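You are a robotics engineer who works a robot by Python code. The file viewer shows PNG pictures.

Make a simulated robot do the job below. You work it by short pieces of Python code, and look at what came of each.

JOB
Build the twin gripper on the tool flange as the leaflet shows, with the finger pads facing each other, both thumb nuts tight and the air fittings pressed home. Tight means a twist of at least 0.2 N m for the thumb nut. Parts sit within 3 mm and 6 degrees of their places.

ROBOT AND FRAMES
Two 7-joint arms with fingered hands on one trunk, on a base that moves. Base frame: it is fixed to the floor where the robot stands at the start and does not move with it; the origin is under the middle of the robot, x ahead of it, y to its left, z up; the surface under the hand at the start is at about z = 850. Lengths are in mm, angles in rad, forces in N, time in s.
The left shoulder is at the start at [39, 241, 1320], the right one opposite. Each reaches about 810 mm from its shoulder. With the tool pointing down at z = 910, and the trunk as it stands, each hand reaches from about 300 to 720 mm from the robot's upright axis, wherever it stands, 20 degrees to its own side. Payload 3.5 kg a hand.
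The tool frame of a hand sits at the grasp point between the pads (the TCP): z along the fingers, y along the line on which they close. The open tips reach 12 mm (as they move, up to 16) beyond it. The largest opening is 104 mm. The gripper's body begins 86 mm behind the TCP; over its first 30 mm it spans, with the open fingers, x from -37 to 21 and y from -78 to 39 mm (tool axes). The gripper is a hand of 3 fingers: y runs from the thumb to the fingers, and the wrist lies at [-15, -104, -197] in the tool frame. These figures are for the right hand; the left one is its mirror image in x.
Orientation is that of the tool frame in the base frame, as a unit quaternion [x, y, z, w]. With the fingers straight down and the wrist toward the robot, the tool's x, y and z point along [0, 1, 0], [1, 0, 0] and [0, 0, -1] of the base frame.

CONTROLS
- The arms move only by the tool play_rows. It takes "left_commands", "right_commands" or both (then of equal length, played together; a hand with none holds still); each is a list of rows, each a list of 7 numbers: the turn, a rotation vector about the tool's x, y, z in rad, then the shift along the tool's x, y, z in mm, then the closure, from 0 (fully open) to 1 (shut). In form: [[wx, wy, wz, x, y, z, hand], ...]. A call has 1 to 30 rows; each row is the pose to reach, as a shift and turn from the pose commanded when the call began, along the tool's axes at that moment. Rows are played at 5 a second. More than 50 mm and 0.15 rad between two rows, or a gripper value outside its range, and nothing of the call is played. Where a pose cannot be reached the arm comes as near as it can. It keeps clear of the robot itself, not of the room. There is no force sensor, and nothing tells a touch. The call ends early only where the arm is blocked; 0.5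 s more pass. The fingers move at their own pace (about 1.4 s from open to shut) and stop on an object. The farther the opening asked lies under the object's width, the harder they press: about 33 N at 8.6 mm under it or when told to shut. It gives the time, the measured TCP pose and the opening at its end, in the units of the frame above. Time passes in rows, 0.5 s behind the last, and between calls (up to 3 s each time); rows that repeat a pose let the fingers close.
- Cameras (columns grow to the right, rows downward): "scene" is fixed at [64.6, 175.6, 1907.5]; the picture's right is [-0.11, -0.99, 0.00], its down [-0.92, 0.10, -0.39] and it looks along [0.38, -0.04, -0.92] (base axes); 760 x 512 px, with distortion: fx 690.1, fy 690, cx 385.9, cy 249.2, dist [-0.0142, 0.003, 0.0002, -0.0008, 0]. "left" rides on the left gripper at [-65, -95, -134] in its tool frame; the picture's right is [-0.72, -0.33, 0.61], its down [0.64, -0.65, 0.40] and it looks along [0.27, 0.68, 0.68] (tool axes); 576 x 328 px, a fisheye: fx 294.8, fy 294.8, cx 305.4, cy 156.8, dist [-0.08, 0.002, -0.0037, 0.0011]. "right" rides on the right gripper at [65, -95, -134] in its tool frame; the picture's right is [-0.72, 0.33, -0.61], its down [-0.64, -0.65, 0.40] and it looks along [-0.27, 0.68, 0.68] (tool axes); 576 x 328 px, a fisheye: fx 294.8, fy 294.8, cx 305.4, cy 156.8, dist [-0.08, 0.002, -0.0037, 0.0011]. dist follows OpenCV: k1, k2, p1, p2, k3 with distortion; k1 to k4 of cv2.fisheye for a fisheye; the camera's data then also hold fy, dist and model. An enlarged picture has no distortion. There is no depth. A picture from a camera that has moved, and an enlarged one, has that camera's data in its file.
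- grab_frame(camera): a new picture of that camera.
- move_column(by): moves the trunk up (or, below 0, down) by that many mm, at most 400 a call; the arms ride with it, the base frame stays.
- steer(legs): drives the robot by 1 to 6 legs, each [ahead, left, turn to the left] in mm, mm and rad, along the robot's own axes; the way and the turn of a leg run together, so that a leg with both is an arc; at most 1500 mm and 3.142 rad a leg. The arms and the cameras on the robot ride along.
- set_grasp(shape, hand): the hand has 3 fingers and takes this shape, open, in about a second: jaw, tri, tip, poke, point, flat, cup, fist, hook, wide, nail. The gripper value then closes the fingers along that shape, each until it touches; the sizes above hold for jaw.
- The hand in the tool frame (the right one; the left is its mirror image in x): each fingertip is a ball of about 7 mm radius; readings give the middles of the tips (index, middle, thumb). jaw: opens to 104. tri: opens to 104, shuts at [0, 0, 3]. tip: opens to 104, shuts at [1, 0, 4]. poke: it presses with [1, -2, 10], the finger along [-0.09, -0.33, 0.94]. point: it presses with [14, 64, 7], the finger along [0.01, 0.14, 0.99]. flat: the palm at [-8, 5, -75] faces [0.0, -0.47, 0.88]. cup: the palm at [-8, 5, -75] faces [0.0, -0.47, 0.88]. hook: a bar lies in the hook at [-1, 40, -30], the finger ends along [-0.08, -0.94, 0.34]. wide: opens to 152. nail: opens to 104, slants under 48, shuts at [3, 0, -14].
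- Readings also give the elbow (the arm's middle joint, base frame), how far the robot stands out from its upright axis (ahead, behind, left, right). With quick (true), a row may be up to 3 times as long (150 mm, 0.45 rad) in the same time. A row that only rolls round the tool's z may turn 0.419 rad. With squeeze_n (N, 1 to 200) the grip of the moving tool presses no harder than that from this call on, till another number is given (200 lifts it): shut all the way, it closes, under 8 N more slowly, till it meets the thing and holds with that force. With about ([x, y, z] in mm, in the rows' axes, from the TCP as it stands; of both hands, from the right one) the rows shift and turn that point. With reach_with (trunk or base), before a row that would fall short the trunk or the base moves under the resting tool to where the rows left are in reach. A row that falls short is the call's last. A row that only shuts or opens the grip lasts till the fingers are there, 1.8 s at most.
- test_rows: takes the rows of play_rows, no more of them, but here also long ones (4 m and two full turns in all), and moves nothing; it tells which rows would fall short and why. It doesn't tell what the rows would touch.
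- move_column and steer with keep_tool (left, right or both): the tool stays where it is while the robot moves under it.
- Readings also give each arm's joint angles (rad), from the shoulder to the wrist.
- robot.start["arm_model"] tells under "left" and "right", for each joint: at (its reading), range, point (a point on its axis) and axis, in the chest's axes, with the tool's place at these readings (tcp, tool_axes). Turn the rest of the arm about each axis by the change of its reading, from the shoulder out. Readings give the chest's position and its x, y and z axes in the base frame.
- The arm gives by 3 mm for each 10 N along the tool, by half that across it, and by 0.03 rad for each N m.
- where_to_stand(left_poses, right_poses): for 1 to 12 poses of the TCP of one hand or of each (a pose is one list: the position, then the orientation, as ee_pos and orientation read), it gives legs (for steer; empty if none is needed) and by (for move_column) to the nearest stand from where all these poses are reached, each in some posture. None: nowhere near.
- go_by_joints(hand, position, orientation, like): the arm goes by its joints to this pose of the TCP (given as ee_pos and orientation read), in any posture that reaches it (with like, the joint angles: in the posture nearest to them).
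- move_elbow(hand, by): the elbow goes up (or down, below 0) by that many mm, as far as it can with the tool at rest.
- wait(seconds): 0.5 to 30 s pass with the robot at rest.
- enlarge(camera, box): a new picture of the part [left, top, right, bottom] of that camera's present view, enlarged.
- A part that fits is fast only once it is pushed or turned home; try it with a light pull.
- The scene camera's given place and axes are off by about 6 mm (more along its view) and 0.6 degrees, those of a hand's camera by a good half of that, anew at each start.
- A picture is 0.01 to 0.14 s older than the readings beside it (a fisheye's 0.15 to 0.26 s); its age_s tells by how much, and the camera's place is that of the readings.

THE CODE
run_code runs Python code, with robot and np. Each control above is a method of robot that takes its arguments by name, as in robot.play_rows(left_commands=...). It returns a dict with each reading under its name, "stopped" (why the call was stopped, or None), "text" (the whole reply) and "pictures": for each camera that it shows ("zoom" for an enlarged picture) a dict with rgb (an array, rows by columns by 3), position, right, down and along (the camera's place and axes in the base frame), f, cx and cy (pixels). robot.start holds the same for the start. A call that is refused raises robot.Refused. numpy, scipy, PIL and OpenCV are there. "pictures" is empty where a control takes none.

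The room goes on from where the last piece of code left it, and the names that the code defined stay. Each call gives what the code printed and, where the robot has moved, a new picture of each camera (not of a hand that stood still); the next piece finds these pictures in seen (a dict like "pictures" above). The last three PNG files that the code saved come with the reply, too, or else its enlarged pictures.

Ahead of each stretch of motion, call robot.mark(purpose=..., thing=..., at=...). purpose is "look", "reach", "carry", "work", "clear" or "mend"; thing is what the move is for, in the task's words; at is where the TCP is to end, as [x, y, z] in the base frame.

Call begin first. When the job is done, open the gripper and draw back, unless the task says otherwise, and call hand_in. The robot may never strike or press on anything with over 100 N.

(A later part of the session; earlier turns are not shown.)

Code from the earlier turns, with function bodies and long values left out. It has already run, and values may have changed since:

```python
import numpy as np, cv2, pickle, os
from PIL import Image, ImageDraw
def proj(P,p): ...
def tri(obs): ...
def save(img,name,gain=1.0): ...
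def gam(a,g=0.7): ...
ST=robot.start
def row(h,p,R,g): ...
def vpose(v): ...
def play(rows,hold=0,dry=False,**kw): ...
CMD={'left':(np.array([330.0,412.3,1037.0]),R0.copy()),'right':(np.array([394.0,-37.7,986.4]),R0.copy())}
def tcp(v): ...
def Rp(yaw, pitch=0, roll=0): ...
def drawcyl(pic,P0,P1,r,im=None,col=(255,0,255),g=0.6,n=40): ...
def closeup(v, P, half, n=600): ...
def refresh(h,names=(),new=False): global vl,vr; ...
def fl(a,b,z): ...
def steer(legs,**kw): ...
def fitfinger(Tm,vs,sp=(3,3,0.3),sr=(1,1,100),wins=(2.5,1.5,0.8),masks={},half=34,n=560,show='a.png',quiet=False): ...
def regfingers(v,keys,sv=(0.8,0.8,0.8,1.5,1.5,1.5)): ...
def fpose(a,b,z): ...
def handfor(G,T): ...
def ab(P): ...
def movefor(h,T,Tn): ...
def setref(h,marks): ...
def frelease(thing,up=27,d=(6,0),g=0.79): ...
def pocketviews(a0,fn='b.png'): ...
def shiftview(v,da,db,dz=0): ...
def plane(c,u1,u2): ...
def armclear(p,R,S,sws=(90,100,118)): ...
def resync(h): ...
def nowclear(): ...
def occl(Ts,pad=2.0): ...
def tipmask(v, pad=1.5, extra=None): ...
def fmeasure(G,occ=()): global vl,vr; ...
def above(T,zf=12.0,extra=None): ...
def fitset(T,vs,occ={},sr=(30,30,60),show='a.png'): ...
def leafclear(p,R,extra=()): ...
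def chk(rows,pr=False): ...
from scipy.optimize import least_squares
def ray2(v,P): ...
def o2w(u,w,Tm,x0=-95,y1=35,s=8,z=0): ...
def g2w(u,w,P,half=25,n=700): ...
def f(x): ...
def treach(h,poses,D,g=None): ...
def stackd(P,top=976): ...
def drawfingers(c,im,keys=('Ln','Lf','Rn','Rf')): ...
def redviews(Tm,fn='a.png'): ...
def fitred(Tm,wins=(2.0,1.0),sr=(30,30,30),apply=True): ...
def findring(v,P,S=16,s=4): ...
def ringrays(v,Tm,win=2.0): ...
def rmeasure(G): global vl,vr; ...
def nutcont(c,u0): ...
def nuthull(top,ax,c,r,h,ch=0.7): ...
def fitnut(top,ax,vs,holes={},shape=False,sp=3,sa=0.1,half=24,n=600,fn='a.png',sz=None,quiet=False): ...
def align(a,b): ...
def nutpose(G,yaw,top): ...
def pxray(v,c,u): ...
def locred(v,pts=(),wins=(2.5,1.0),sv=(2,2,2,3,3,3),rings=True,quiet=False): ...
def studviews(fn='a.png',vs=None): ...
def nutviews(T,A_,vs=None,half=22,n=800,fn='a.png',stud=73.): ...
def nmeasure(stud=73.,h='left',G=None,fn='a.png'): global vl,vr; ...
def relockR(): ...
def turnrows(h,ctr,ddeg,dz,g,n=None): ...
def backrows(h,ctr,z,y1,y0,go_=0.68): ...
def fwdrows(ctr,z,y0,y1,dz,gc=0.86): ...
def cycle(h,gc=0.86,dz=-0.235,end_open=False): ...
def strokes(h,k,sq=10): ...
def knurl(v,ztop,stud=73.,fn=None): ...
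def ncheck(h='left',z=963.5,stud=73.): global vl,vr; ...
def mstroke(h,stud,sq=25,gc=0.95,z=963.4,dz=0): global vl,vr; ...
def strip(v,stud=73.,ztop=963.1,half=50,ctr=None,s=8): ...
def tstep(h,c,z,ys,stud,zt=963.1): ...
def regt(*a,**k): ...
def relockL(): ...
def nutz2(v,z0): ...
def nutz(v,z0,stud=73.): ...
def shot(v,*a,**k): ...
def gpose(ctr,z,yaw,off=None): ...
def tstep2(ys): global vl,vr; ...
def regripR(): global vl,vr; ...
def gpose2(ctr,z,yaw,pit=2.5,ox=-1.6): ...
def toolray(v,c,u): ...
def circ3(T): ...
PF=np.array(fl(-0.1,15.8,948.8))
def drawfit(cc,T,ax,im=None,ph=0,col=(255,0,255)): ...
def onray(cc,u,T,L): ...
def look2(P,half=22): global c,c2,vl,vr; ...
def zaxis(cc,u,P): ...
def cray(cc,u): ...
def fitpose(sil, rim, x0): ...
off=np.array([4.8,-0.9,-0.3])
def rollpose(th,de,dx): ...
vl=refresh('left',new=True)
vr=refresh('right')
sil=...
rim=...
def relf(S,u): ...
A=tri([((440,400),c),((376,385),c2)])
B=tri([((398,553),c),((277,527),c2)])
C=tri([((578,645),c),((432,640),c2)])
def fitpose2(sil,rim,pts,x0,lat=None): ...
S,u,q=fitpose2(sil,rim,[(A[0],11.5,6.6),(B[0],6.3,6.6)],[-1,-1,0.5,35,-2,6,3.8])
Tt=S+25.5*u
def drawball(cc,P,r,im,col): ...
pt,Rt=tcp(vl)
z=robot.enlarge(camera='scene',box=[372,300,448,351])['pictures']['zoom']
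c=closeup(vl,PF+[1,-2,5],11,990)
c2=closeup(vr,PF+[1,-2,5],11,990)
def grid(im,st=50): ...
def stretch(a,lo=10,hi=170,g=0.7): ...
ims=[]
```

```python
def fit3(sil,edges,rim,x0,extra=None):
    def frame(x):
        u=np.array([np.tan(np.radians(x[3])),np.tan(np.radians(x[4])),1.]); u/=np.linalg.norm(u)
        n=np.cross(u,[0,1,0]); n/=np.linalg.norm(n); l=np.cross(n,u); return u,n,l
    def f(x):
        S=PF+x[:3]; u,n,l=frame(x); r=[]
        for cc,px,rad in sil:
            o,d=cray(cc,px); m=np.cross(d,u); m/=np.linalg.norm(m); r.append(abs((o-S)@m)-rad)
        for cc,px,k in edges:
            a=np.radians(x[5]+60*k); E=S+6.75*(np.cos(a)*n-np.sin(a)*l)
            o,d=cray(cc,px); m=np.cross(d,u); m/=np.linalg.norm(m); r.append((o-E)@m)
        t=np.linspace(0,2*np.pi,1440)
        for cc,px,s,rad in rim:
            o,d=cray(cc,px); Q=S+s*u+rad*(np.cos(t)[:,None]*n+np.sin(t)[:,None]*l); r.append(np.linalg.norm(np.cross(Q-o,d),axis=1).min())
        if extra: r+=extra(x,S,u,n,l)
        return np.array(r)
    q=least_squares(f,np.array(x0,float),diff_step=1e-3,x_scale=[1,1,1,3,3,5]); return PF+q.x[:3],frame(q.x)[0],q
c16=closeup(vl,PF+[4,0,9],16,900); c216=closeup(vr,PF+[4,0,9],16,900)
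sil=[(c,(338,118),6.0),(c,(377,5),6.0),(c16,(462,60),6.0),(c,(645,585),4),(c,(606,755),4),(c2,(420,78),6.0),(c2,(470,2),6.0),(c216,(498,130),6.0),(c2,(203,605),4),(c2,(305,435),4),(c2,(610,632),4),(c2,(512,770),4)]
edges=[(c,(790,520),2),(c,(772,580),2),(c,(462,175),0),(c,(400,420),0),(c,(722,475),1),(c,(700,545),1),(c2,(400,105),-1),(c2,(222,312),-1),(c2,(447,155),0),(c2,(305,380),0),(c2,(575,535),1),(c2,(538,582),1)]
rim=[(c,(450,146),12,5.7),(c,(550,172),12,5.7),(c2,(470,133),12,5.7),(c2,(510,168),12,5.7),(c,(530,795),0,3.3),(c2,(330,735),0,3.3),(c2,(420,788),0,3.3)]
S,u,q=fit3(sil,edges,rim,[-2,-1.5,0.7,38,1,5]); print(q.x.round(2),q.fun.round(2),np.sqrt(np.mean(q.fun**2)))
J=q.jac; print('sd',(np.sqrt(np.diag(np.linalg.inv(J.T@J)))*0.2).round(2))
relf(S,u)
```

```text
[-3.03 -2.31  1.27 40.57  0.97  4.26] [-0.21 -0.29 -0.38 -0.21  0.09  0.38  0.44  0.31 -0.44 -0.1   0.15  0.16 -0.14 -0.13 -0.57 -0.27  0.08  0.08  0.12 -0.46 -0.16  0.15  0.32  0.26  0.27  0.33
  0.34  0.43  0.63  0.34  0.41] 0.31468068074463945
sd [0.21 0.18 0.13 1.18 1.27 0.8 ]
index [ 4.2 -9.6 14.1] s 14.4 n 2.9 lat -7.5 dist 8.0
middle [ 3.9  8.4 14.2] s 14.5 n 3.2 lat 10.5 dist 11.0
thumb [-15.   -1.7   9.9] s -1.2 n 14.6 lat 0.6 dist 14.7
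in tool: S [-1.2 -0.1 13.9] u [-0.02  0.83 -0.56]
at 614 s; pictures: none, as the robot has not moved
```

```python
PN=np.array(fl(-0.1,-16.2,948.8)); print(PN)
pt,Rt=tcp(vl); St=Rt.T@(S-pt); ut=Rt.T@u; print(St,ut,np.degrees(np.arctan2(ut[1],-ut[2])))
def wpose(P,pitch,g,dz=0):
    St_=St+[0,(0.955-g)*52,0]; R_=Rp(3,pitch); return P+[0,0,dz]-R_@St_-off,R_
for pitch,P,dz in ((56,PN,-6),(56,PN,25),(45,PN,25),(60,PN,-6)):
    p,R_=wpose(P,pitch,0.83,dz); t=robot.test_rows(left_commands=[row('left',p,R_,0.83)])
    print(pitch,p.round(1),'wrist',(p+R_@[15,-104,-197]).round(),'cam',(p+R_@[-65,-95,-134]).round(),chk([(p,R_,0.83)]),t['text'])
print(robot.start['arm_model']['left']['range'])
```

```text
[266.23 120.82 948.8 ]
[-1.17 -0.11 13.92] [-0.02  0.83 -0.56] 55.89907552878712
56 [246.3 122.1 945.6] wrist [ 24. 125. 970.] cam [ 86.  49. 942.] (1, np.float64(298.0), np.float64(298.0), np.float64(96.0), np.float64(337.0)) left hand would fall short: row 1 (row 1: the arm would meet the robot's body; short by 22.0 mm and 0.349 rad; the last pose is in reach with the trunk moved by 50.0 mm; with reach_with the robot looks for a place from which the rows are in reach)
left fingertips at the last pose, as now bent (base frame): [[261.0, 113.0, 950.0], [260.0, 131.0, 950.0], [248.0, 121.0, 935.0]]
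56 [246.3 122.1 976.6] wrist [  24.  125. 1001.] cam [ 86.  49. 973.] (1, np.float64(274.0), np.float64(274.0), np.float64(104.0), np.float64(353.0)) left hand would fall short: row 1 (row 1: the arm would meet the robot's body; short by 22.0 mm and 0.367 rad; the last pose is in reach with the trunk moved by 50.0 mm; with reach_with the robot looks for a place from which the rows are in reach)
left fingertips at the last pose, as now bent (base frame): [[261.0, 113.0, 981.0], [260.0, 131.0, 981.0], [248.0, 121.0, 967.0]]
45 [247.  122.1 979.4] wrist [  34.  126. 1045.] cam [  89.   49. 1007.] (1, np.float64(245.0), np.float64(245.0), np.float64(93.0), np.float64(354.0)) left hand would fall short: row 1 (row 1: the arm would meet the robot's body; short by 18.0 mm and 0.227 rad; the last pose is in reach with the trunk moved by 100.0 mm; with reach_with the robot looks for a place from which the rows are in reach)
left fingertips at the last pose, as now bent (base frame): [[263.0, 113.0, 982.0], [262.0, 131.0, 982.0], [247.0, 121.0, 970.0]]
60 [246.1 122.1 944.5] wrist [ 23. 125. 953.] cam [ 86.  49. 929.] (1, np.float64(311.0), np.float64(311.0), np.float64(93.0), np.float64(337.0)) left hand would fall short: row 1 (row 1: joint 6 at its end (1 is at the shoulder); short by 22.0 mm and 0.401 rad; the last pose is in reach with the trunk moved by 50.0 mm; with reach_with the robot looks for a place from which the rows are in reach)
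left fingertips at the last pose, as now bent (base frame): [[260.0, 113.0, 950.0], [259.0, 131.0, 950.0], [249.0, 122.0, 934.0]]
[[-1.15192, 2.96706], [-0.40143, 2.56563], [-2.56563, 2.56563], [0.03491, 2.51327], [-2.86234, 2.86234], [-2.00713, 2.00713], [-3.00197, 3.00197]]
at 614 s; pictures: scene
```

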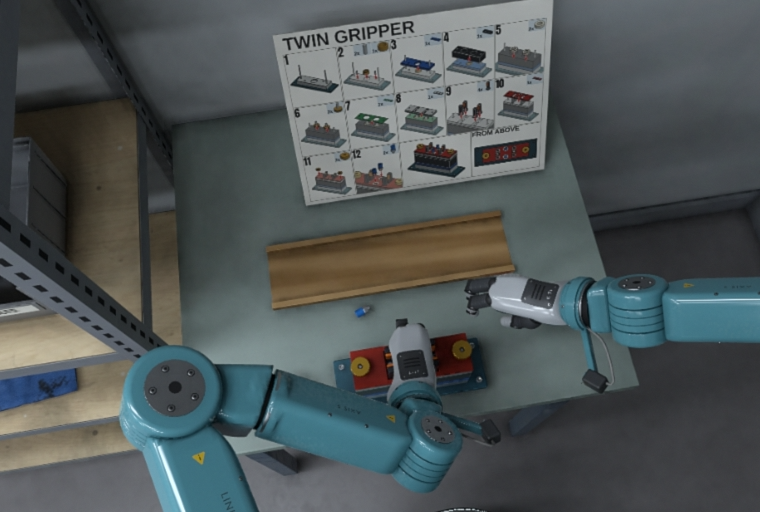

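```python
import io,contextlib
pA=(CMD['left'][0]+[0,0,30],CMD['left'][1])
for D in ([-60,0,0],[-100,0,0],[-140,0,0],[-180,0,0],[-140,0,50],[-100,0,50],[-140,-60,0]):
    D=np.array(D,float)
    ps=[pA,wpose(PN,35,0.9,30),wpose(PN,56,0.83,25),wpose(PN,56,0.83,-8),wpose(PN,62,0.83,-8)]
    t=treach('left',ps,D); t2=treach('right',[CMD['right']],D)
    print(D,t.split('\n')[0][:230],'|',t2.split('\n')[0][:100])
```

```text
[-60.   0.   0.] every row is in reach | every row is in reach
[-100.    0.    0.] every row is in reach | every row is in reach
[-140.    0.    0.] every row is in reach | every row is in reach
[-180.    0.    0.] every row is in reach | every row is in reach
[-140.    0.   50.] every row is in reach | every row is in reach
[-100.    0.   50.] every row is in reach | every row is in reach
[-140.  -60.    0.] every row is in reach | every row is in reach
(legs, **kw)
at 614 s; pictures: scene
```

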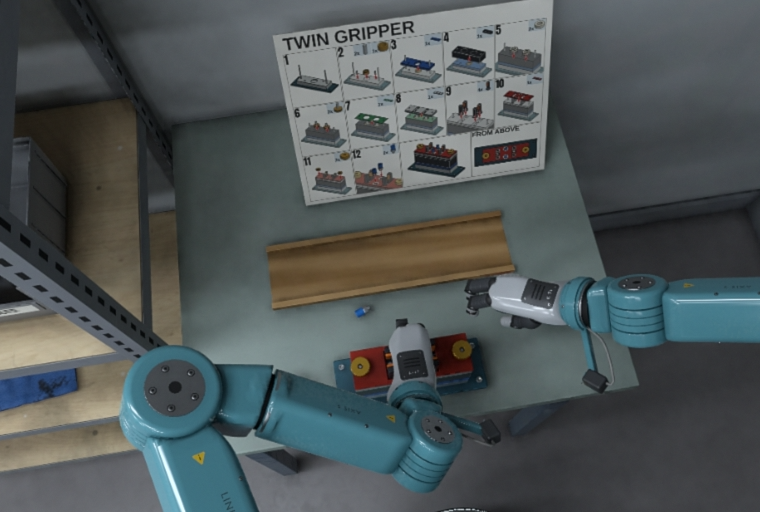

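```python
p0,Rc=CMD['left']
robot.mark(purpose='mend',thing='air fitting',at=list(map(float,PN+[-12,0,6])))
rows=[(p0+[0,0.3,2.5],Rc,0.955),(p0+[-1.5,0.6,5.5],Rc,0.955),(p0+[-6,0.6,9],Rc,0.955),(p0+[-12,0.4,12],Rc,0.955),(p0+[-16,0.2,13.5],Rc,0.955),(p0+[-17,0.2,14],Rc,0.955)]
r=play({'left':rows})
vl=refresh('left',new=True); vr=refresh('right')
locred(vl,wins=(4,2,1.0)); locred(vr,wins=(2,1.0))
pt,Rt=tcp(vl); S=pt+Rt@St; u=Rt@ut
c=closeup(vl,S+10*u,22,800); c2=closeup(vr,S+10*u,22,800)
save(np.hstack([drawfit(c,S+25.5*u,-u),drawfit(c2,S+25.5*u,-u)]),'a.png')
```

```text
t=615.2 left pos [274.9 121.2 974.6] err [ 5.32 -0.88 -0.9 ] rot err mrad [ 0.82 -3.38 -3.78] yaw 3.0 gap 4.3 
   tips [[-7.9, 10.8, 3.4], [9.5, 9.0, 3.5], [0.0, -10.1, 3.4]] elbow [204.1, 379.1, 1226.7] q [1.805, 0.463, -1.99, 2.442, 0.555, -1.728, 2.112] chest [-96.9, 29.5, 1212.1]
L345 e [-0.17 -0.21  0.96 -1.21 -1.13  1.3 ] tcp-cmd [ 4.49 -0.43 -1.24] rings [0.58, 0.89] long1:11:-0.05 short1:8:0.00 long-1:40:-0.05 short-1:6:0.00 pts [0.03]
R346 e [-0.17 -1.22  1.05 -0.91 -0.76  0.59] tcp-cmd [ 3.79 -0.42 -0.1 ] rings [0.5, 0.81] long1:19:-0.10 short1:16:-0.05 long-1:39:-0.05 short-1:6:-0.15 pts [0.04]
at 615 s; pictures: scene, left, a.png
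```

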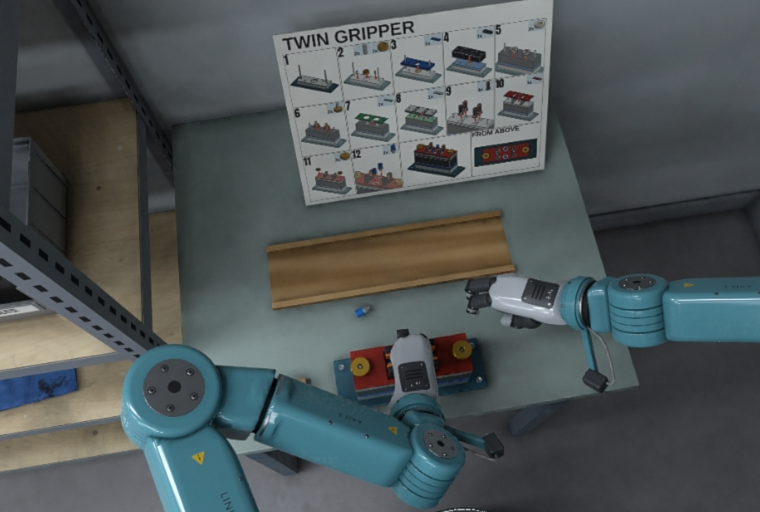

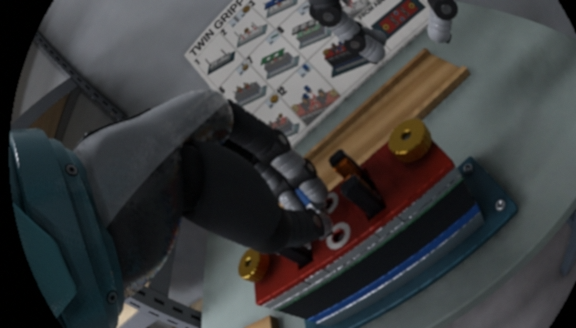

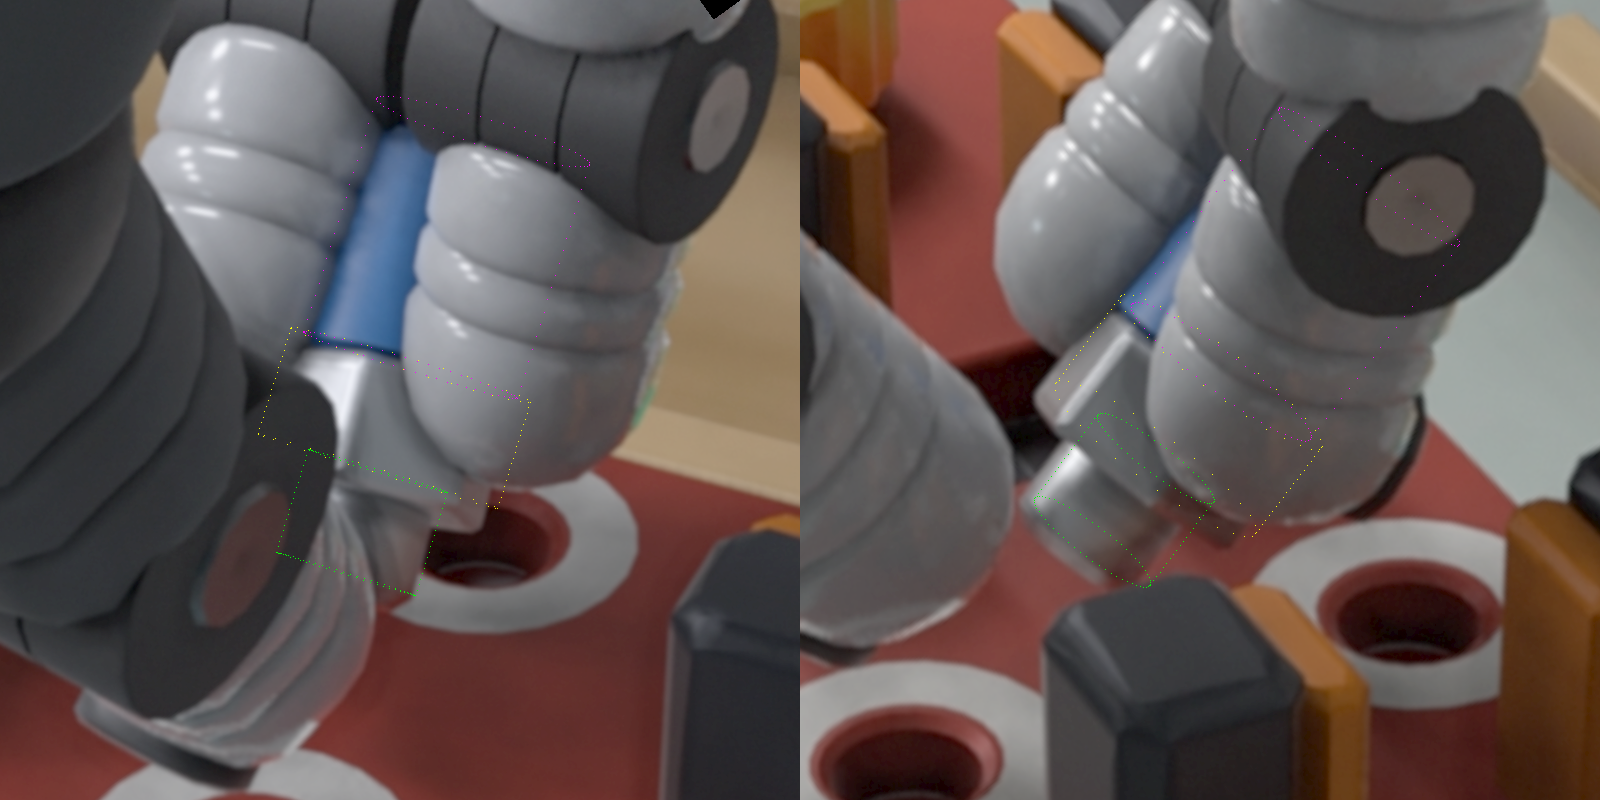

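```python
cl,cr=CMD['left'],CMD['right']
r=steer([[-100,0,0]],keep_tool='both')
print(CMD['left'][0],CMD['right'][0],ST['robot x, y, heading'],ST['chest position'])
vl=refresh('left',new=True); vr=refresh('right',new=True)
locred(vl,wins=(4,2,1.0)); locred(vr,wins=(4,2,1.0))
pt,Rt=tcp(vl); S=pt+Rt@St; u=Rt@ut
c=closeup(vl,S+10*u,22,800); c2=closeup(vr,S+10*u,22,800)
save(np.hstack([drawfit(c,S+25.5*u,-u),drawfit(c2,S+25.5*u,-u)]),'a.png')
```

```text
turn 0.00010056229552046552 chest [-195.6, 30.2, 1210.9] None
t=618.2 left pos [274.  122.1 973.2] err [ 4.42  0.02 -2.3 ] rot err mrad [ 0.82 -3.38 -3.78] yaw 3.0 gap 3.3 
   tips [[-9.0, 9.8, 4.6], [9.5, 9.0, 3.5], [0.9, -10.0, 2.8]] elbow [101.7, 387.9, 1237.9] q [1.843, 0.494, -1.988, 2.108, 0.581, -1.41, 1.906] chest [-195.6, 30.2, 1210.9]
t=618.2 right pos [325.1   5.5 998.1] err [ 4.1  1.5 -0.9] rot err mrad [-3.64  2.69 -0.53] yaw 60.0 gap 31.0 
   tips [[7.5, 23.5, 4.7], [-8.5, 22.9, 4.3], [-0.2, -24.6, 3.4]] elbow [92.6, -272.6, 1336.8] q [2.218, 0.262, -2.566, 1.588, 0.899, 0.206, 1.187] chest [-195.6, 30.2, 1210.9]
[269.58 122.08 975.5 ] [321.   4. 999.] [-241.4, 27.6, -0.0] [-195.6, 30.2, 1210.9]
L347 e [-0.93 -1.18  0.28 -0.97  0.03  0.54] tcp-cmd [ 5.01 -0.53 -2.28] rings [0.52, 0.89] long1:11:0.00 short1:8:0.00 long-1:40:-0.05 short-1:6:0.00 pts [0.05]
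R348 e [-0.73 -0.79  1.17 -1.2  -0.18  1.72] tcp-cmd [ 4.18 -0.24 -0.06] rings [0.43, 0.76] long1:18:-0.07 short1:16:-0.05 long-1:39:0.00 short-1:6:-0.15 pts [0.05]
at 618 s; pictures: scene, a.png
```

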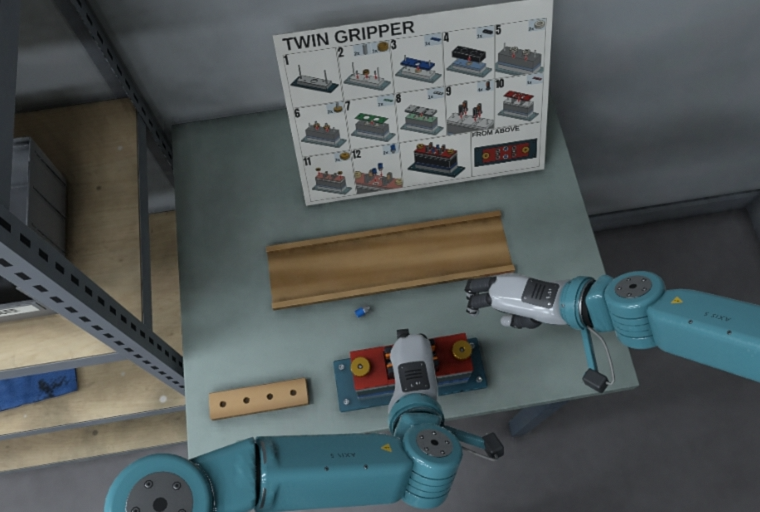

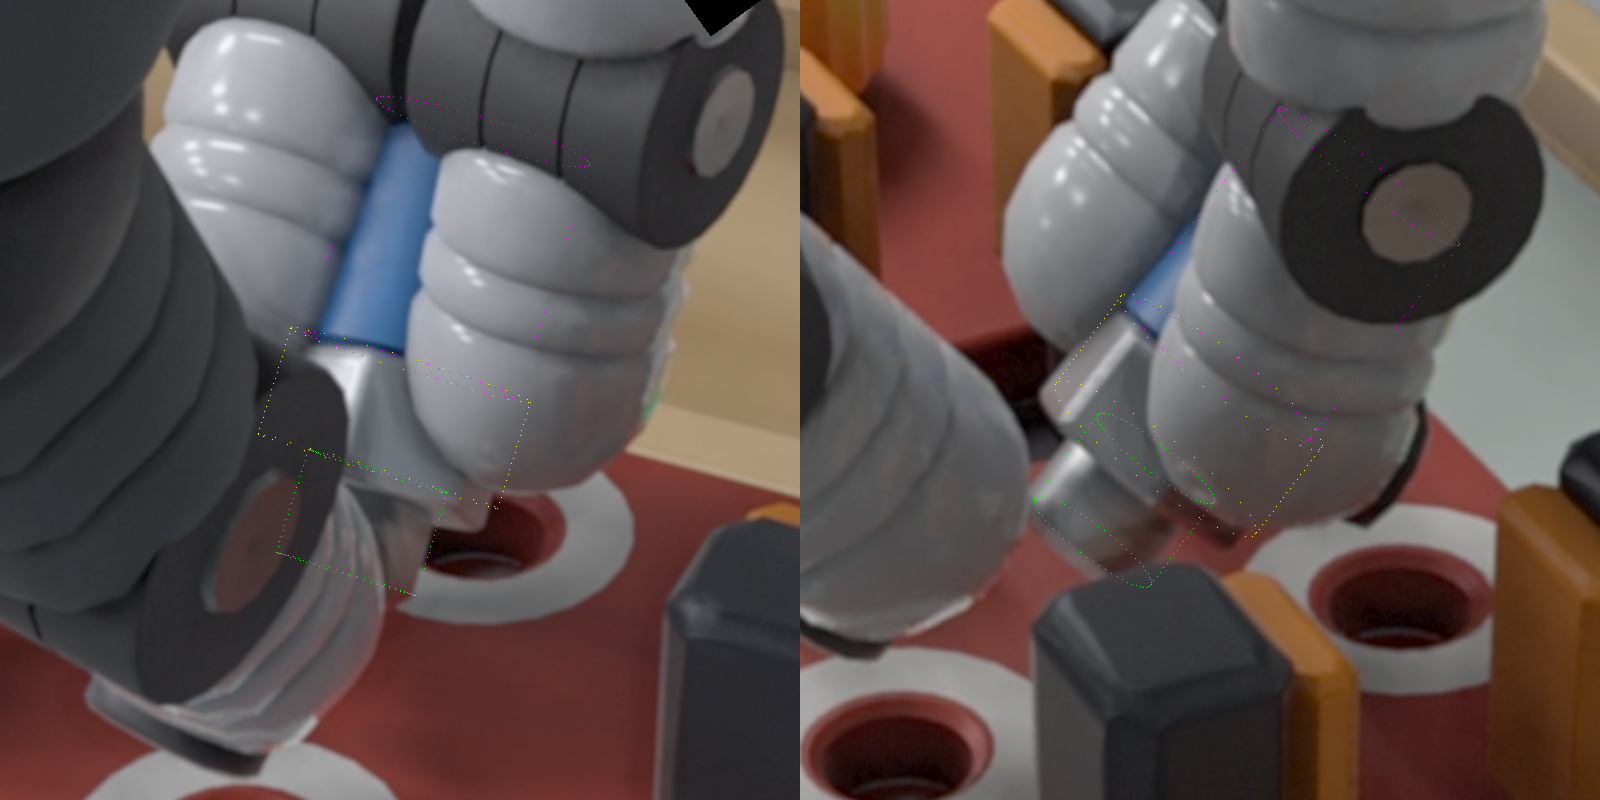

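```python
St=St+[0,-0.5,0.7]; off=np.array([4.8,-0.5,-1.5])
p0,Rc=CMD['left']; S_=p0+off+Rc@St; print(S_-PN)
rows=[]
N=9
for i in range(1,N+1):
    f=(1-np.cos(np.pi*i/N))/2; f=0.5*f+0.5*i/N
    g_=0.955+(0.80-0.955)*min(1,max(f*1.3,0.25)); th=15+(56-15)*f
    P=S_+(PN+[0,0,26]-S_)*np.array([f,f,min(1,f*1.25)])
    p,R_=wpose(P,th,g_); rows.append((p,R_,g_))
    tb=p+off+R_@[0,-9.4-(0.955-g_)*52,2.8]; print(round(th),round(g_,3),(P-PN).round(1),'thumb',(tb-PN).round(1))
print(chk(rows)); print(robot.test_rows(left_commands=[row('left',p,R_,g_) for p,R_,g_ in rows])['text'][:200])
```

```text
[11.4  -0.24 10.92]
18 0.916 [10.6 -0.2 12.3] thumb [-5.3  0.1 19.6]
22 0.916 [ 9.5 -0.2 14.1] thumb [-6.9  0.1 20.3]
27 0.896 [ 8.1 -0.2 16.4] thumb [-10.6   0.   20.2]
33 0.869 [ 6.5 -0.1 19. ] thumb [-14.9  -0.1  19.4]
38 0.84 [ 4.9 -0.1 21.7] thumb [-18.7  -0.2  18. ]
44 0.812 [ 3.3 -0.1 24.3] thumb [-21.9  -0.2  16.3]
49 0.8 [ 1.9 -0.  26. ] thumb [-23.3  -0.2  14.9]
53 0.8 [ 0.8 -0.  26. ] thumb [-23.6  -0.1  13.2]
56 0.8 [ 0.  0. 26.] thumb [-23.8  -0.1  12. ]
(9, np.float64(300.0), np.float64(324.0), np.float64(128.0), np.float64(339.0))
every row is in reach
left fingertips at the last pose, as now bent (base frame): [[260.0, 114.0, 982.0], [258.0, 131.0, 981.0], [248.0, 121.0, 966.0]]
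at 618 s; pictures: scene
```

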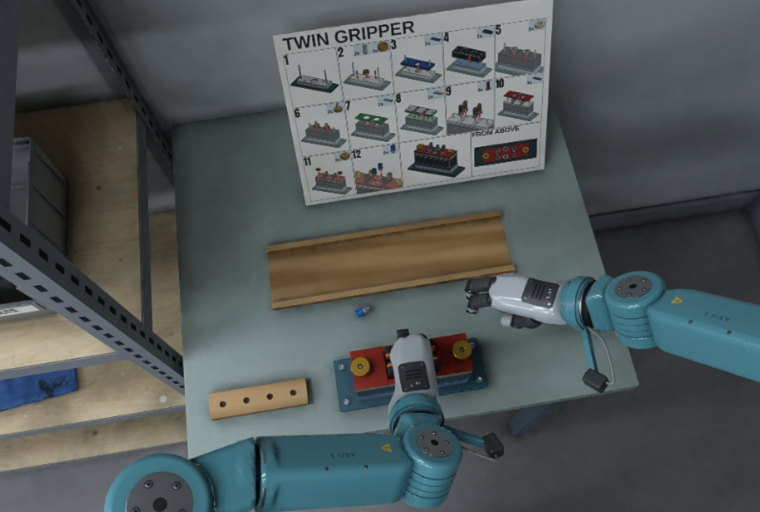

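```python
rows=[(p,R_,0.80) for p,R_,g_ in rows]
r=play({'left':rows})
vl=refresh('left',new=True); vr=refresh('right')
locred(vr,wins=(2,1.0))
pt,Rt=tcp(vl); print(pt)
c=closeup(vl,PN+[0,0,24],40,800); c2=closeup(vr,PN+[0,0,24],40,800)
save(np.hstack([gam(c['rgb'],0.6),gam(c2['rgb'],0.6)]),'a.png')
```

```text
t=620.6 left pos [250.7 122.5 975.8] err [ 5.59  0.86 -2.5 ] rot err mrad [ 1.4  -0.5  -6.76] yaw 3.0 gap 19.4 
   tips [[-9.1, 17.0, 3.9], [8.4, 16.8, 3.9], [-0.1, -18.3, 2.7]] elbow [101.7, 361.4, 1134.0] q [1.489, 0.386, -2.197, 2.157, -0.45, -1.998, 2.028] chest [-195.8, 29.9, 1211.0]
R350 e [-1.12 -1.44  1.4  -0.57 -0.62  1.26] tcp-cmd [ 3.88 -0.79  0.15] rings [0.51, 0.8] long1:23:-0.20 short1:16:0.05 long-1:35:0.20 short-1:6:0.00 pts [0.02]
[250.35 123.13 974.96]
at 621 s; pictures: scene, left, a.png
```

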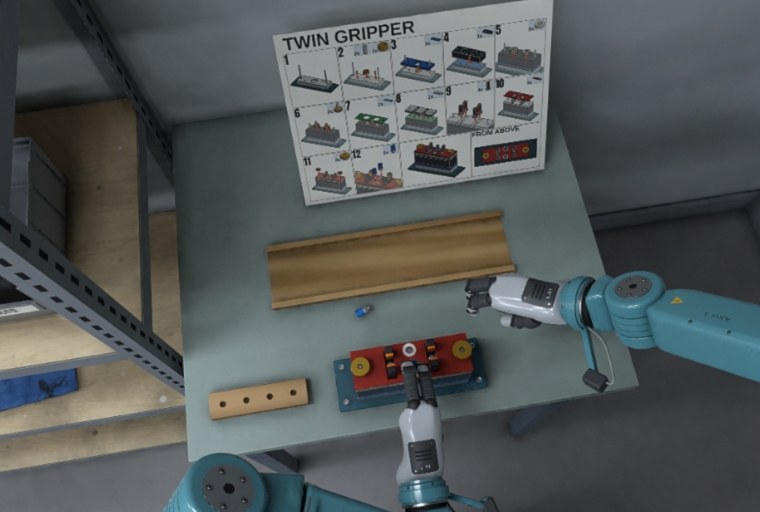

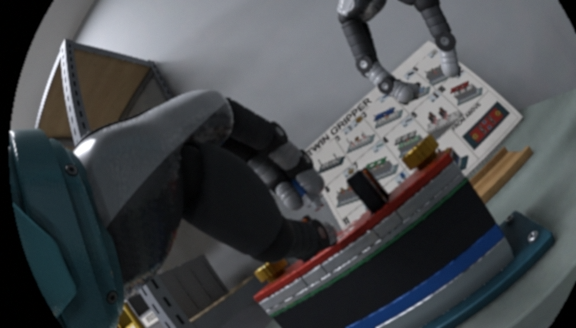

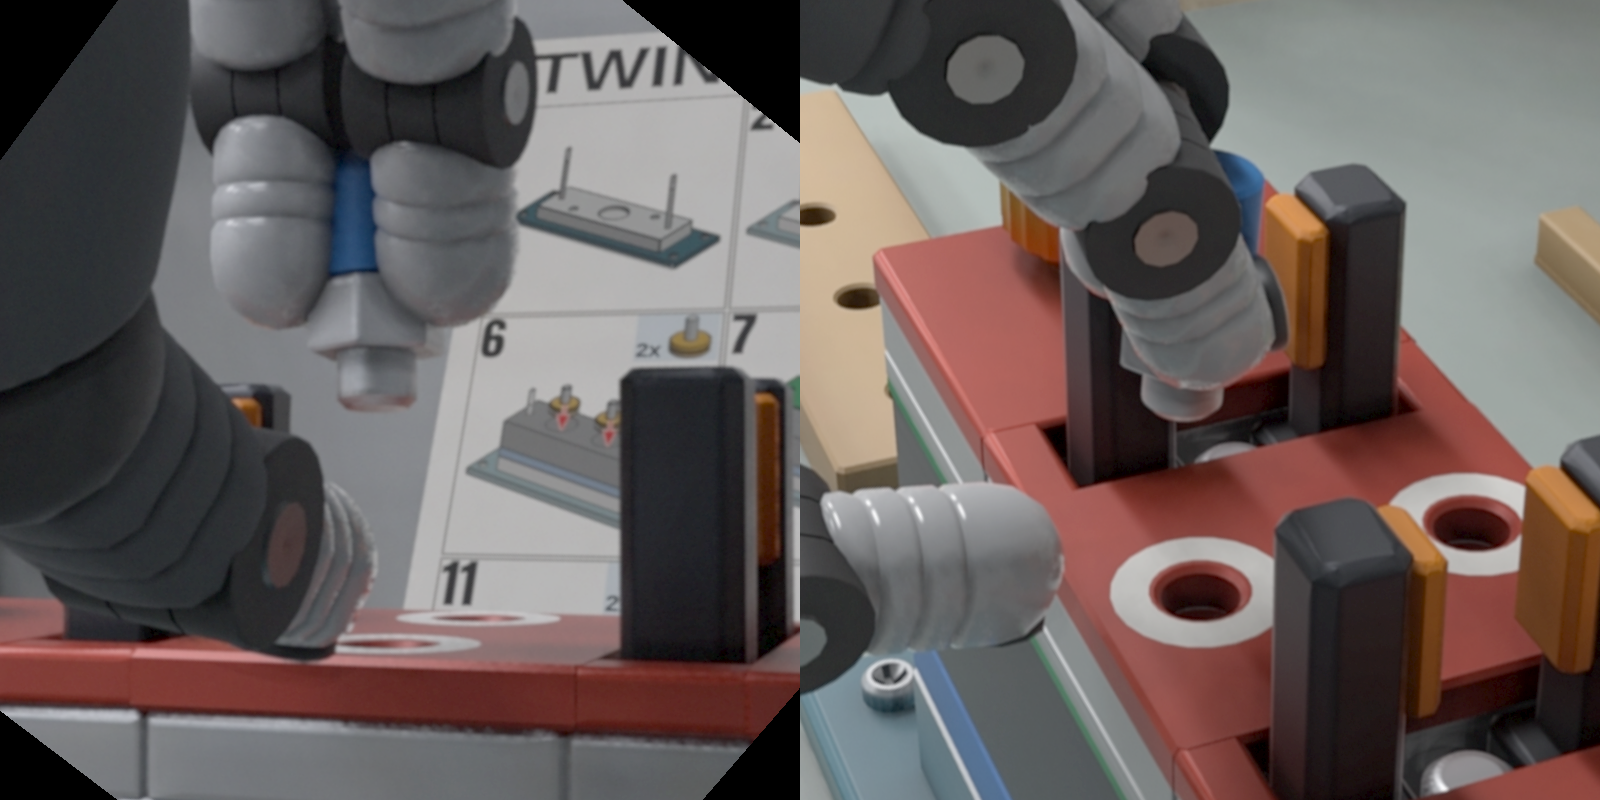

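```python
c=closeup(vl,PN+[0,0,22],28,980); c2=closeup(vr,PN+[0,0,22],28,980)
ims=[]
for cc in (c,c2):
    im=stretch(cc['rgb'],5,190)
    for P in (PN,PF):
        for r_ in (5.25,9.5): im=drawcyl(cc,P,P+[0,0,0.01],r_,im=im,col=(0,0,255),n=120)
    ims.append(grid(im))
save(ims[0],'a.png'); save(ims[1],'b.png')
```

```text
at 621 s; pictures: a.png, b.png
```

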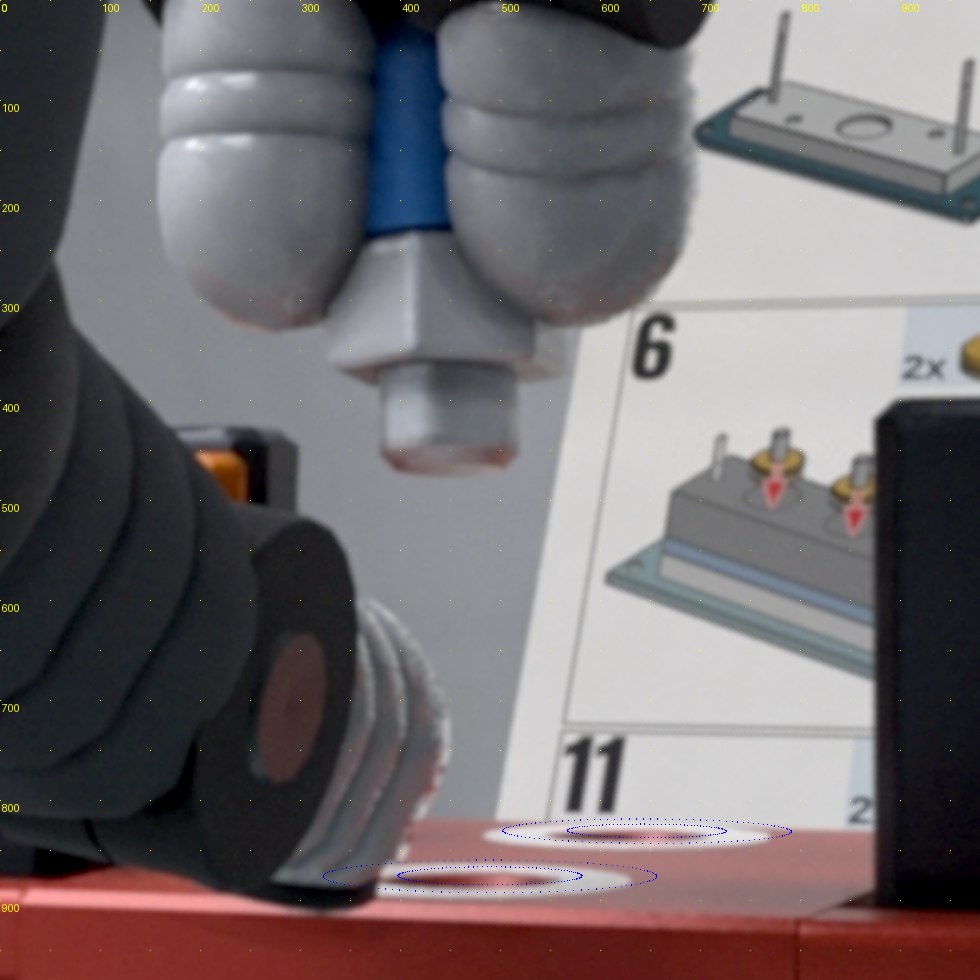

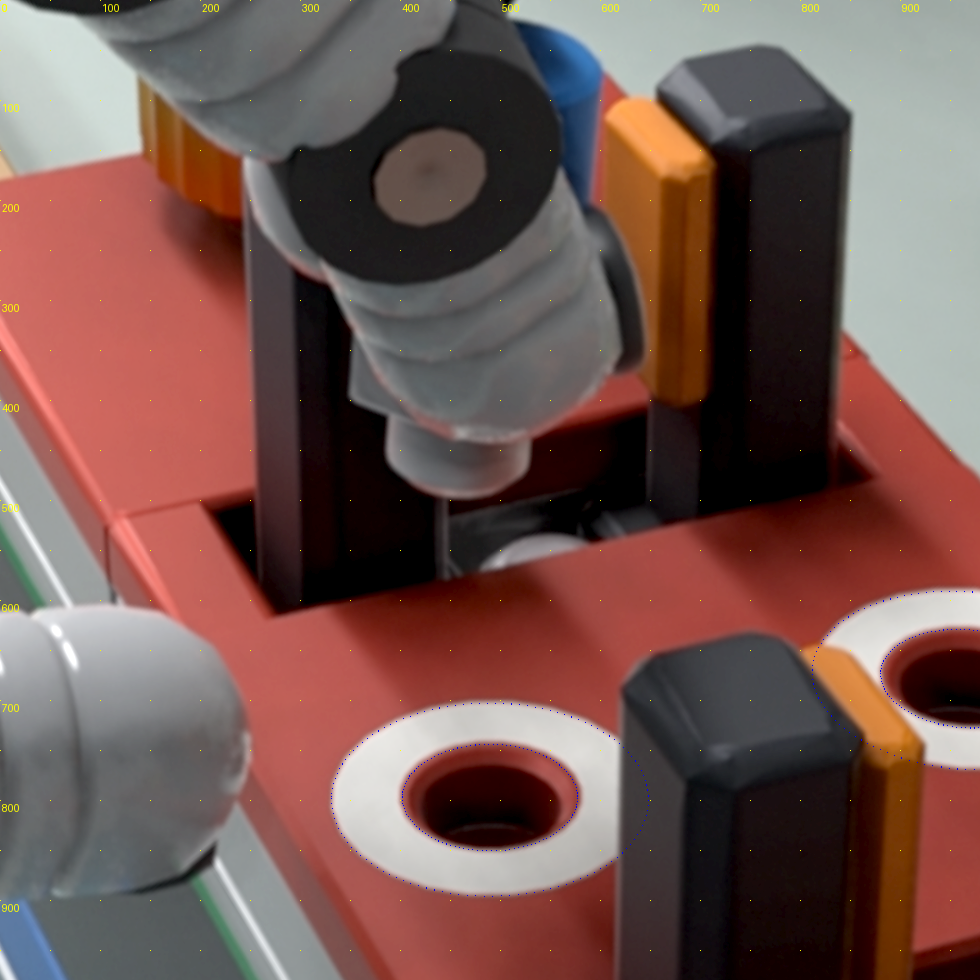

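```python
p0,Rc=CMD['left']; S=PN+[-1.76,0.27,23.8]
St=Rc.T@(S-p0-off)-[0,(0.955-0.80)*52,0]; print(St)
def wrows(seq): return [(*wpose(PN+[dx,dy,0],th,g_,dz),g_) for dx,dy,dz,th,g_ in seq]
seq=[(-1.8,0.2,23.5,57.5,0.70),(-1.4,0.1,22,60,0.70),(-0.8,0,20,62,0.70),(-0.5,0,18,62.5,0.70)]
rows=wrows(seq)
print(robot.test_rows(left_commands=[row('left',p,R_,g_) for p,R_,g_ in rows+wrows([(0,0,5,62.5,0.7),(0,0,-12,62.5,0.7),(0,0,-12,68,0.7)])])['text'])
print(rows[-1][0], chk(rows))
```

```text
[-0.81 -3.41 14.4 ]
every row is in reach
left fingertips at the last pose, as now bent (base frame): [[260.0, 113.0, 946.0], [259.0, 131.0, 947.0], [246.0, 121.0, 914.0]]
[243.59 121.22 966.22] (4, np.float64(326.0), np.float64(345.0), np.float64(167.0), np.float64(350.0))
at 621 s; pictures: scene
```

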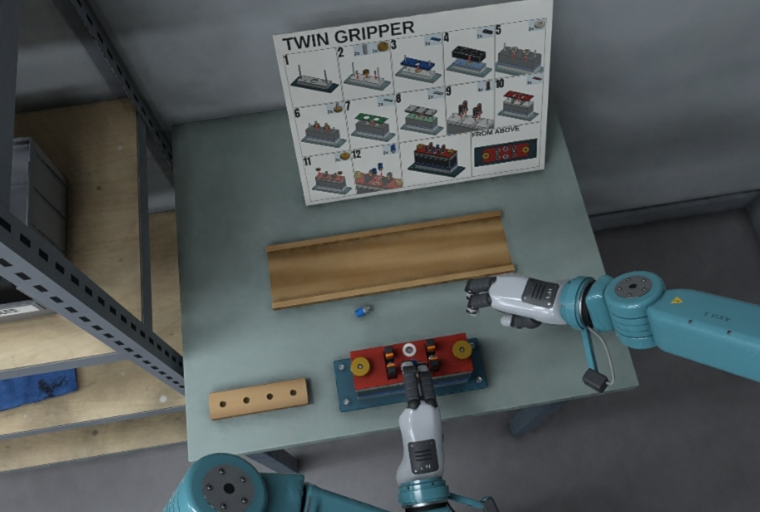

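```python
St=St+[0,-0.9,-0.6]
seq=[(-2.0,0.2,23,58,0.71),(-1.8,0.1,21.5,61,0.71),(-1.4,0,19,63.5,0.71),(-1.0,0,16,65,0.71)]
r=play({'left':wrows(seq)})
def lookN(z=14,half=22,n=880,P=None):
    global vl,vr,c,c2
    P=PN if P is None else P
    vl=refresh('left',new=True); vr=refresh('right'); locred(vr,wins=(2,1.0))
    c=closeup(vl,P+[0,0,z],half,n); c2=closeup(vr,P+[0,0,z],half,n); ims=[]
    for cc in (c,c2):
        im=stretch(cc['rgb'],5,190)
        for P_ in (PN,PF):
            for r_ in (5.25,9.5): im=drawcyl(cc,P_,P_+[0,0,0.01],r_,im=im,col=(0,0,255),n=120)
        ims.append(grid(im))
    save(ims[0],'a.png'); save(ims[1],'b.png')
lookN(14,28,980)
```

```text
t=622.2 left pos [250.2 119.5 961.8] err [ 5.86 -1.79 -2.7 ] rot err mrad [ 4.98 -0.6  -2.24] yaw 3.0 gap 29.8 
   tips [[-9.0, 23.3, 3.5], [9.4, 22.6, 3.5], [0.3, -23.1, 3.1]] elbow [85.0, 360.3, 1088.2] q [1.314, 0.389, -2.168, 2.016, -0.738, -2.005, 1.958] chest [-195.8, 30.2, 1211.4]
R352 e [-1.29 -0.6   1.41 -0.89 -0.44  1.65] tcp-cmd [ 3.76 -0.12  0.13] rings [0.54, 0.8] long1:23:-0.10 short1:16:0.05 long-1:40:0.10 short-1:3:0.00 pts [0.03]
at 622 s; pictures: scene, left, a.png, b.png
```

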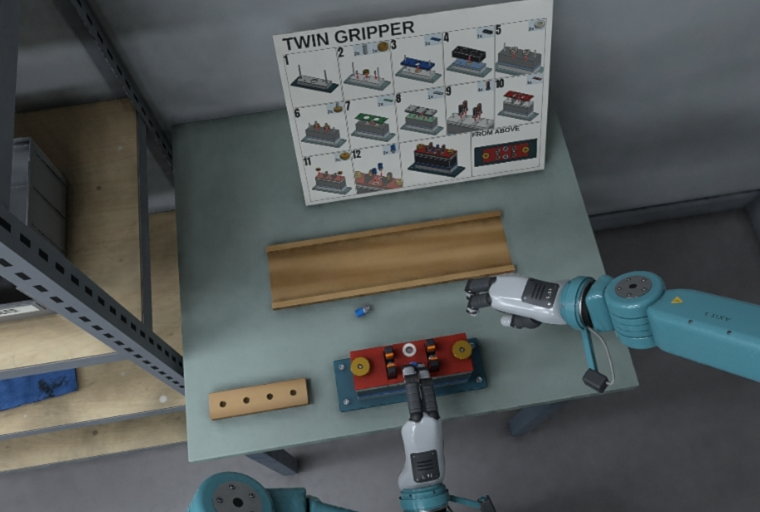

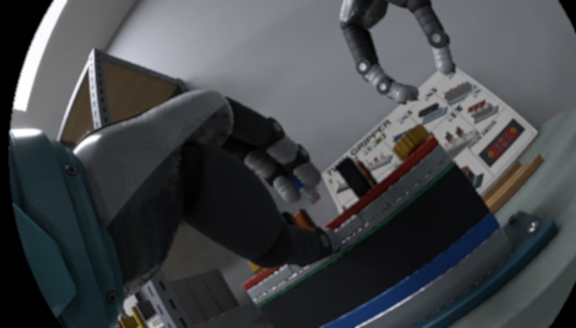

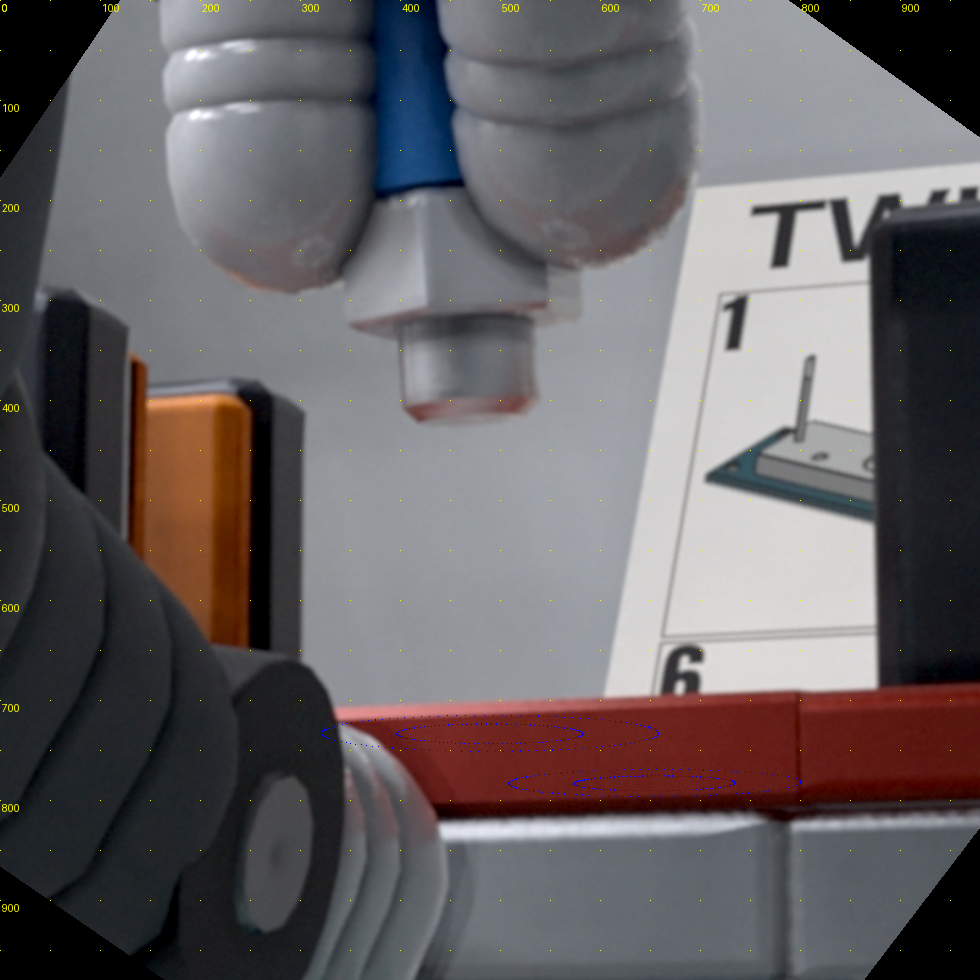

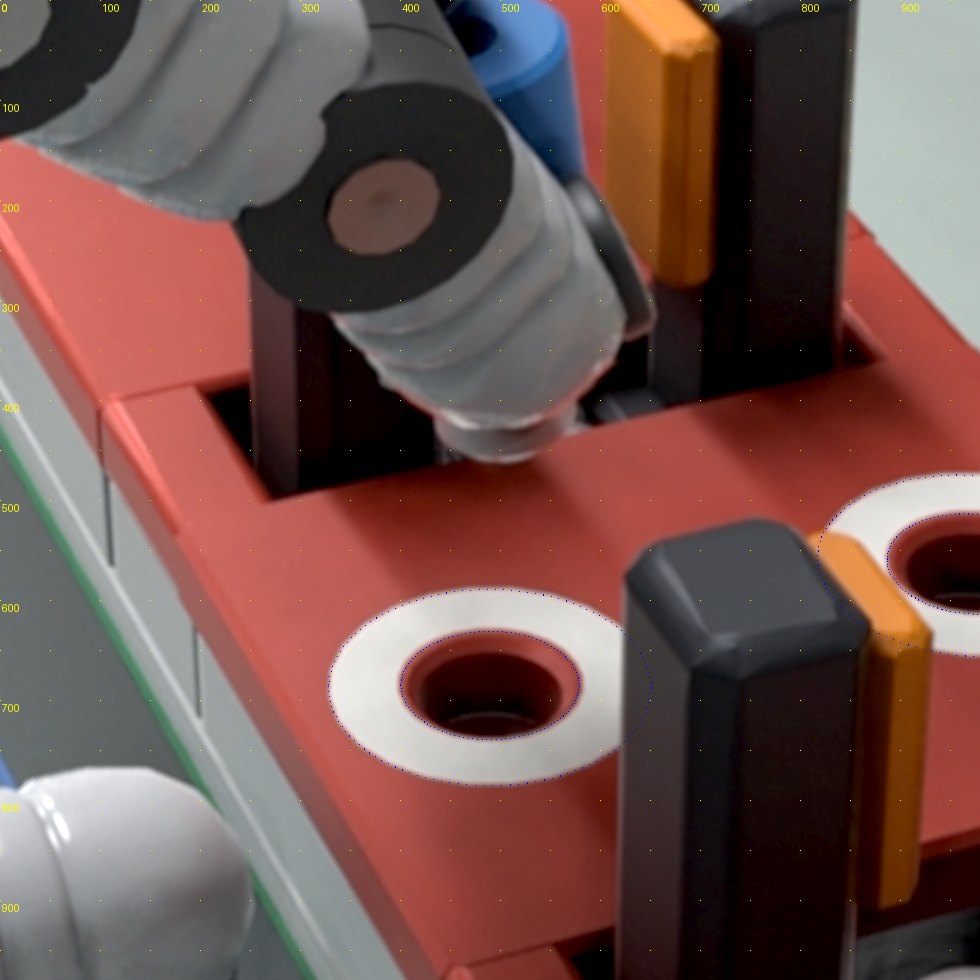

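```python
p0,Rc=CMD['left']; S=PN+[0.99,-0.03,18.3]
St=Rc.T@(S-p0-off)-[0,(0.955-0.71)*52,0]; print(St)
seq=[(0.7,0,16,63,0.71),(0.3,0,12,60.5,0.71),(0,0,7.5,58.8,0.71),(0,0,4,58.3,0.71),(0,0,2.6,58.3,0.71)]
r=play({'left':wrows(seq)})
lookN(10,24,960)
```

```text
[-0.94 -1.39 14.63]
t=623.5 left pos [248.5 120.8 949. ] err [ 5.51 -0.5  -1.93] rot err mrad [ 4.69 -3.97  0.41] yaw 3.0 gap 29.2 
   tips [[-9.0, 22.2, 4.1], [8.0, 21.9, 3.8], [0.3, -23.1, 3.1]] elbow [65.0, 381.4, 1061.5] q [1.199, 0.468, -2.002, 2.056, -0.738, -1.876, 1.855] chest [-195.9, 30.3, 1211.3]
R354 e [-1.12 -0.75  1.12 -1.43 -0.75  1.26] tcp-cmd [ 3.8  -0.26 -0.05] rings [0.51, 0.54] long1:24:-0.15 short1:16:0.00 long-1:33:0.05 short-1:4:-0.02 pts []
at 624 s; pictures: scene, left, a.png, b.png
```

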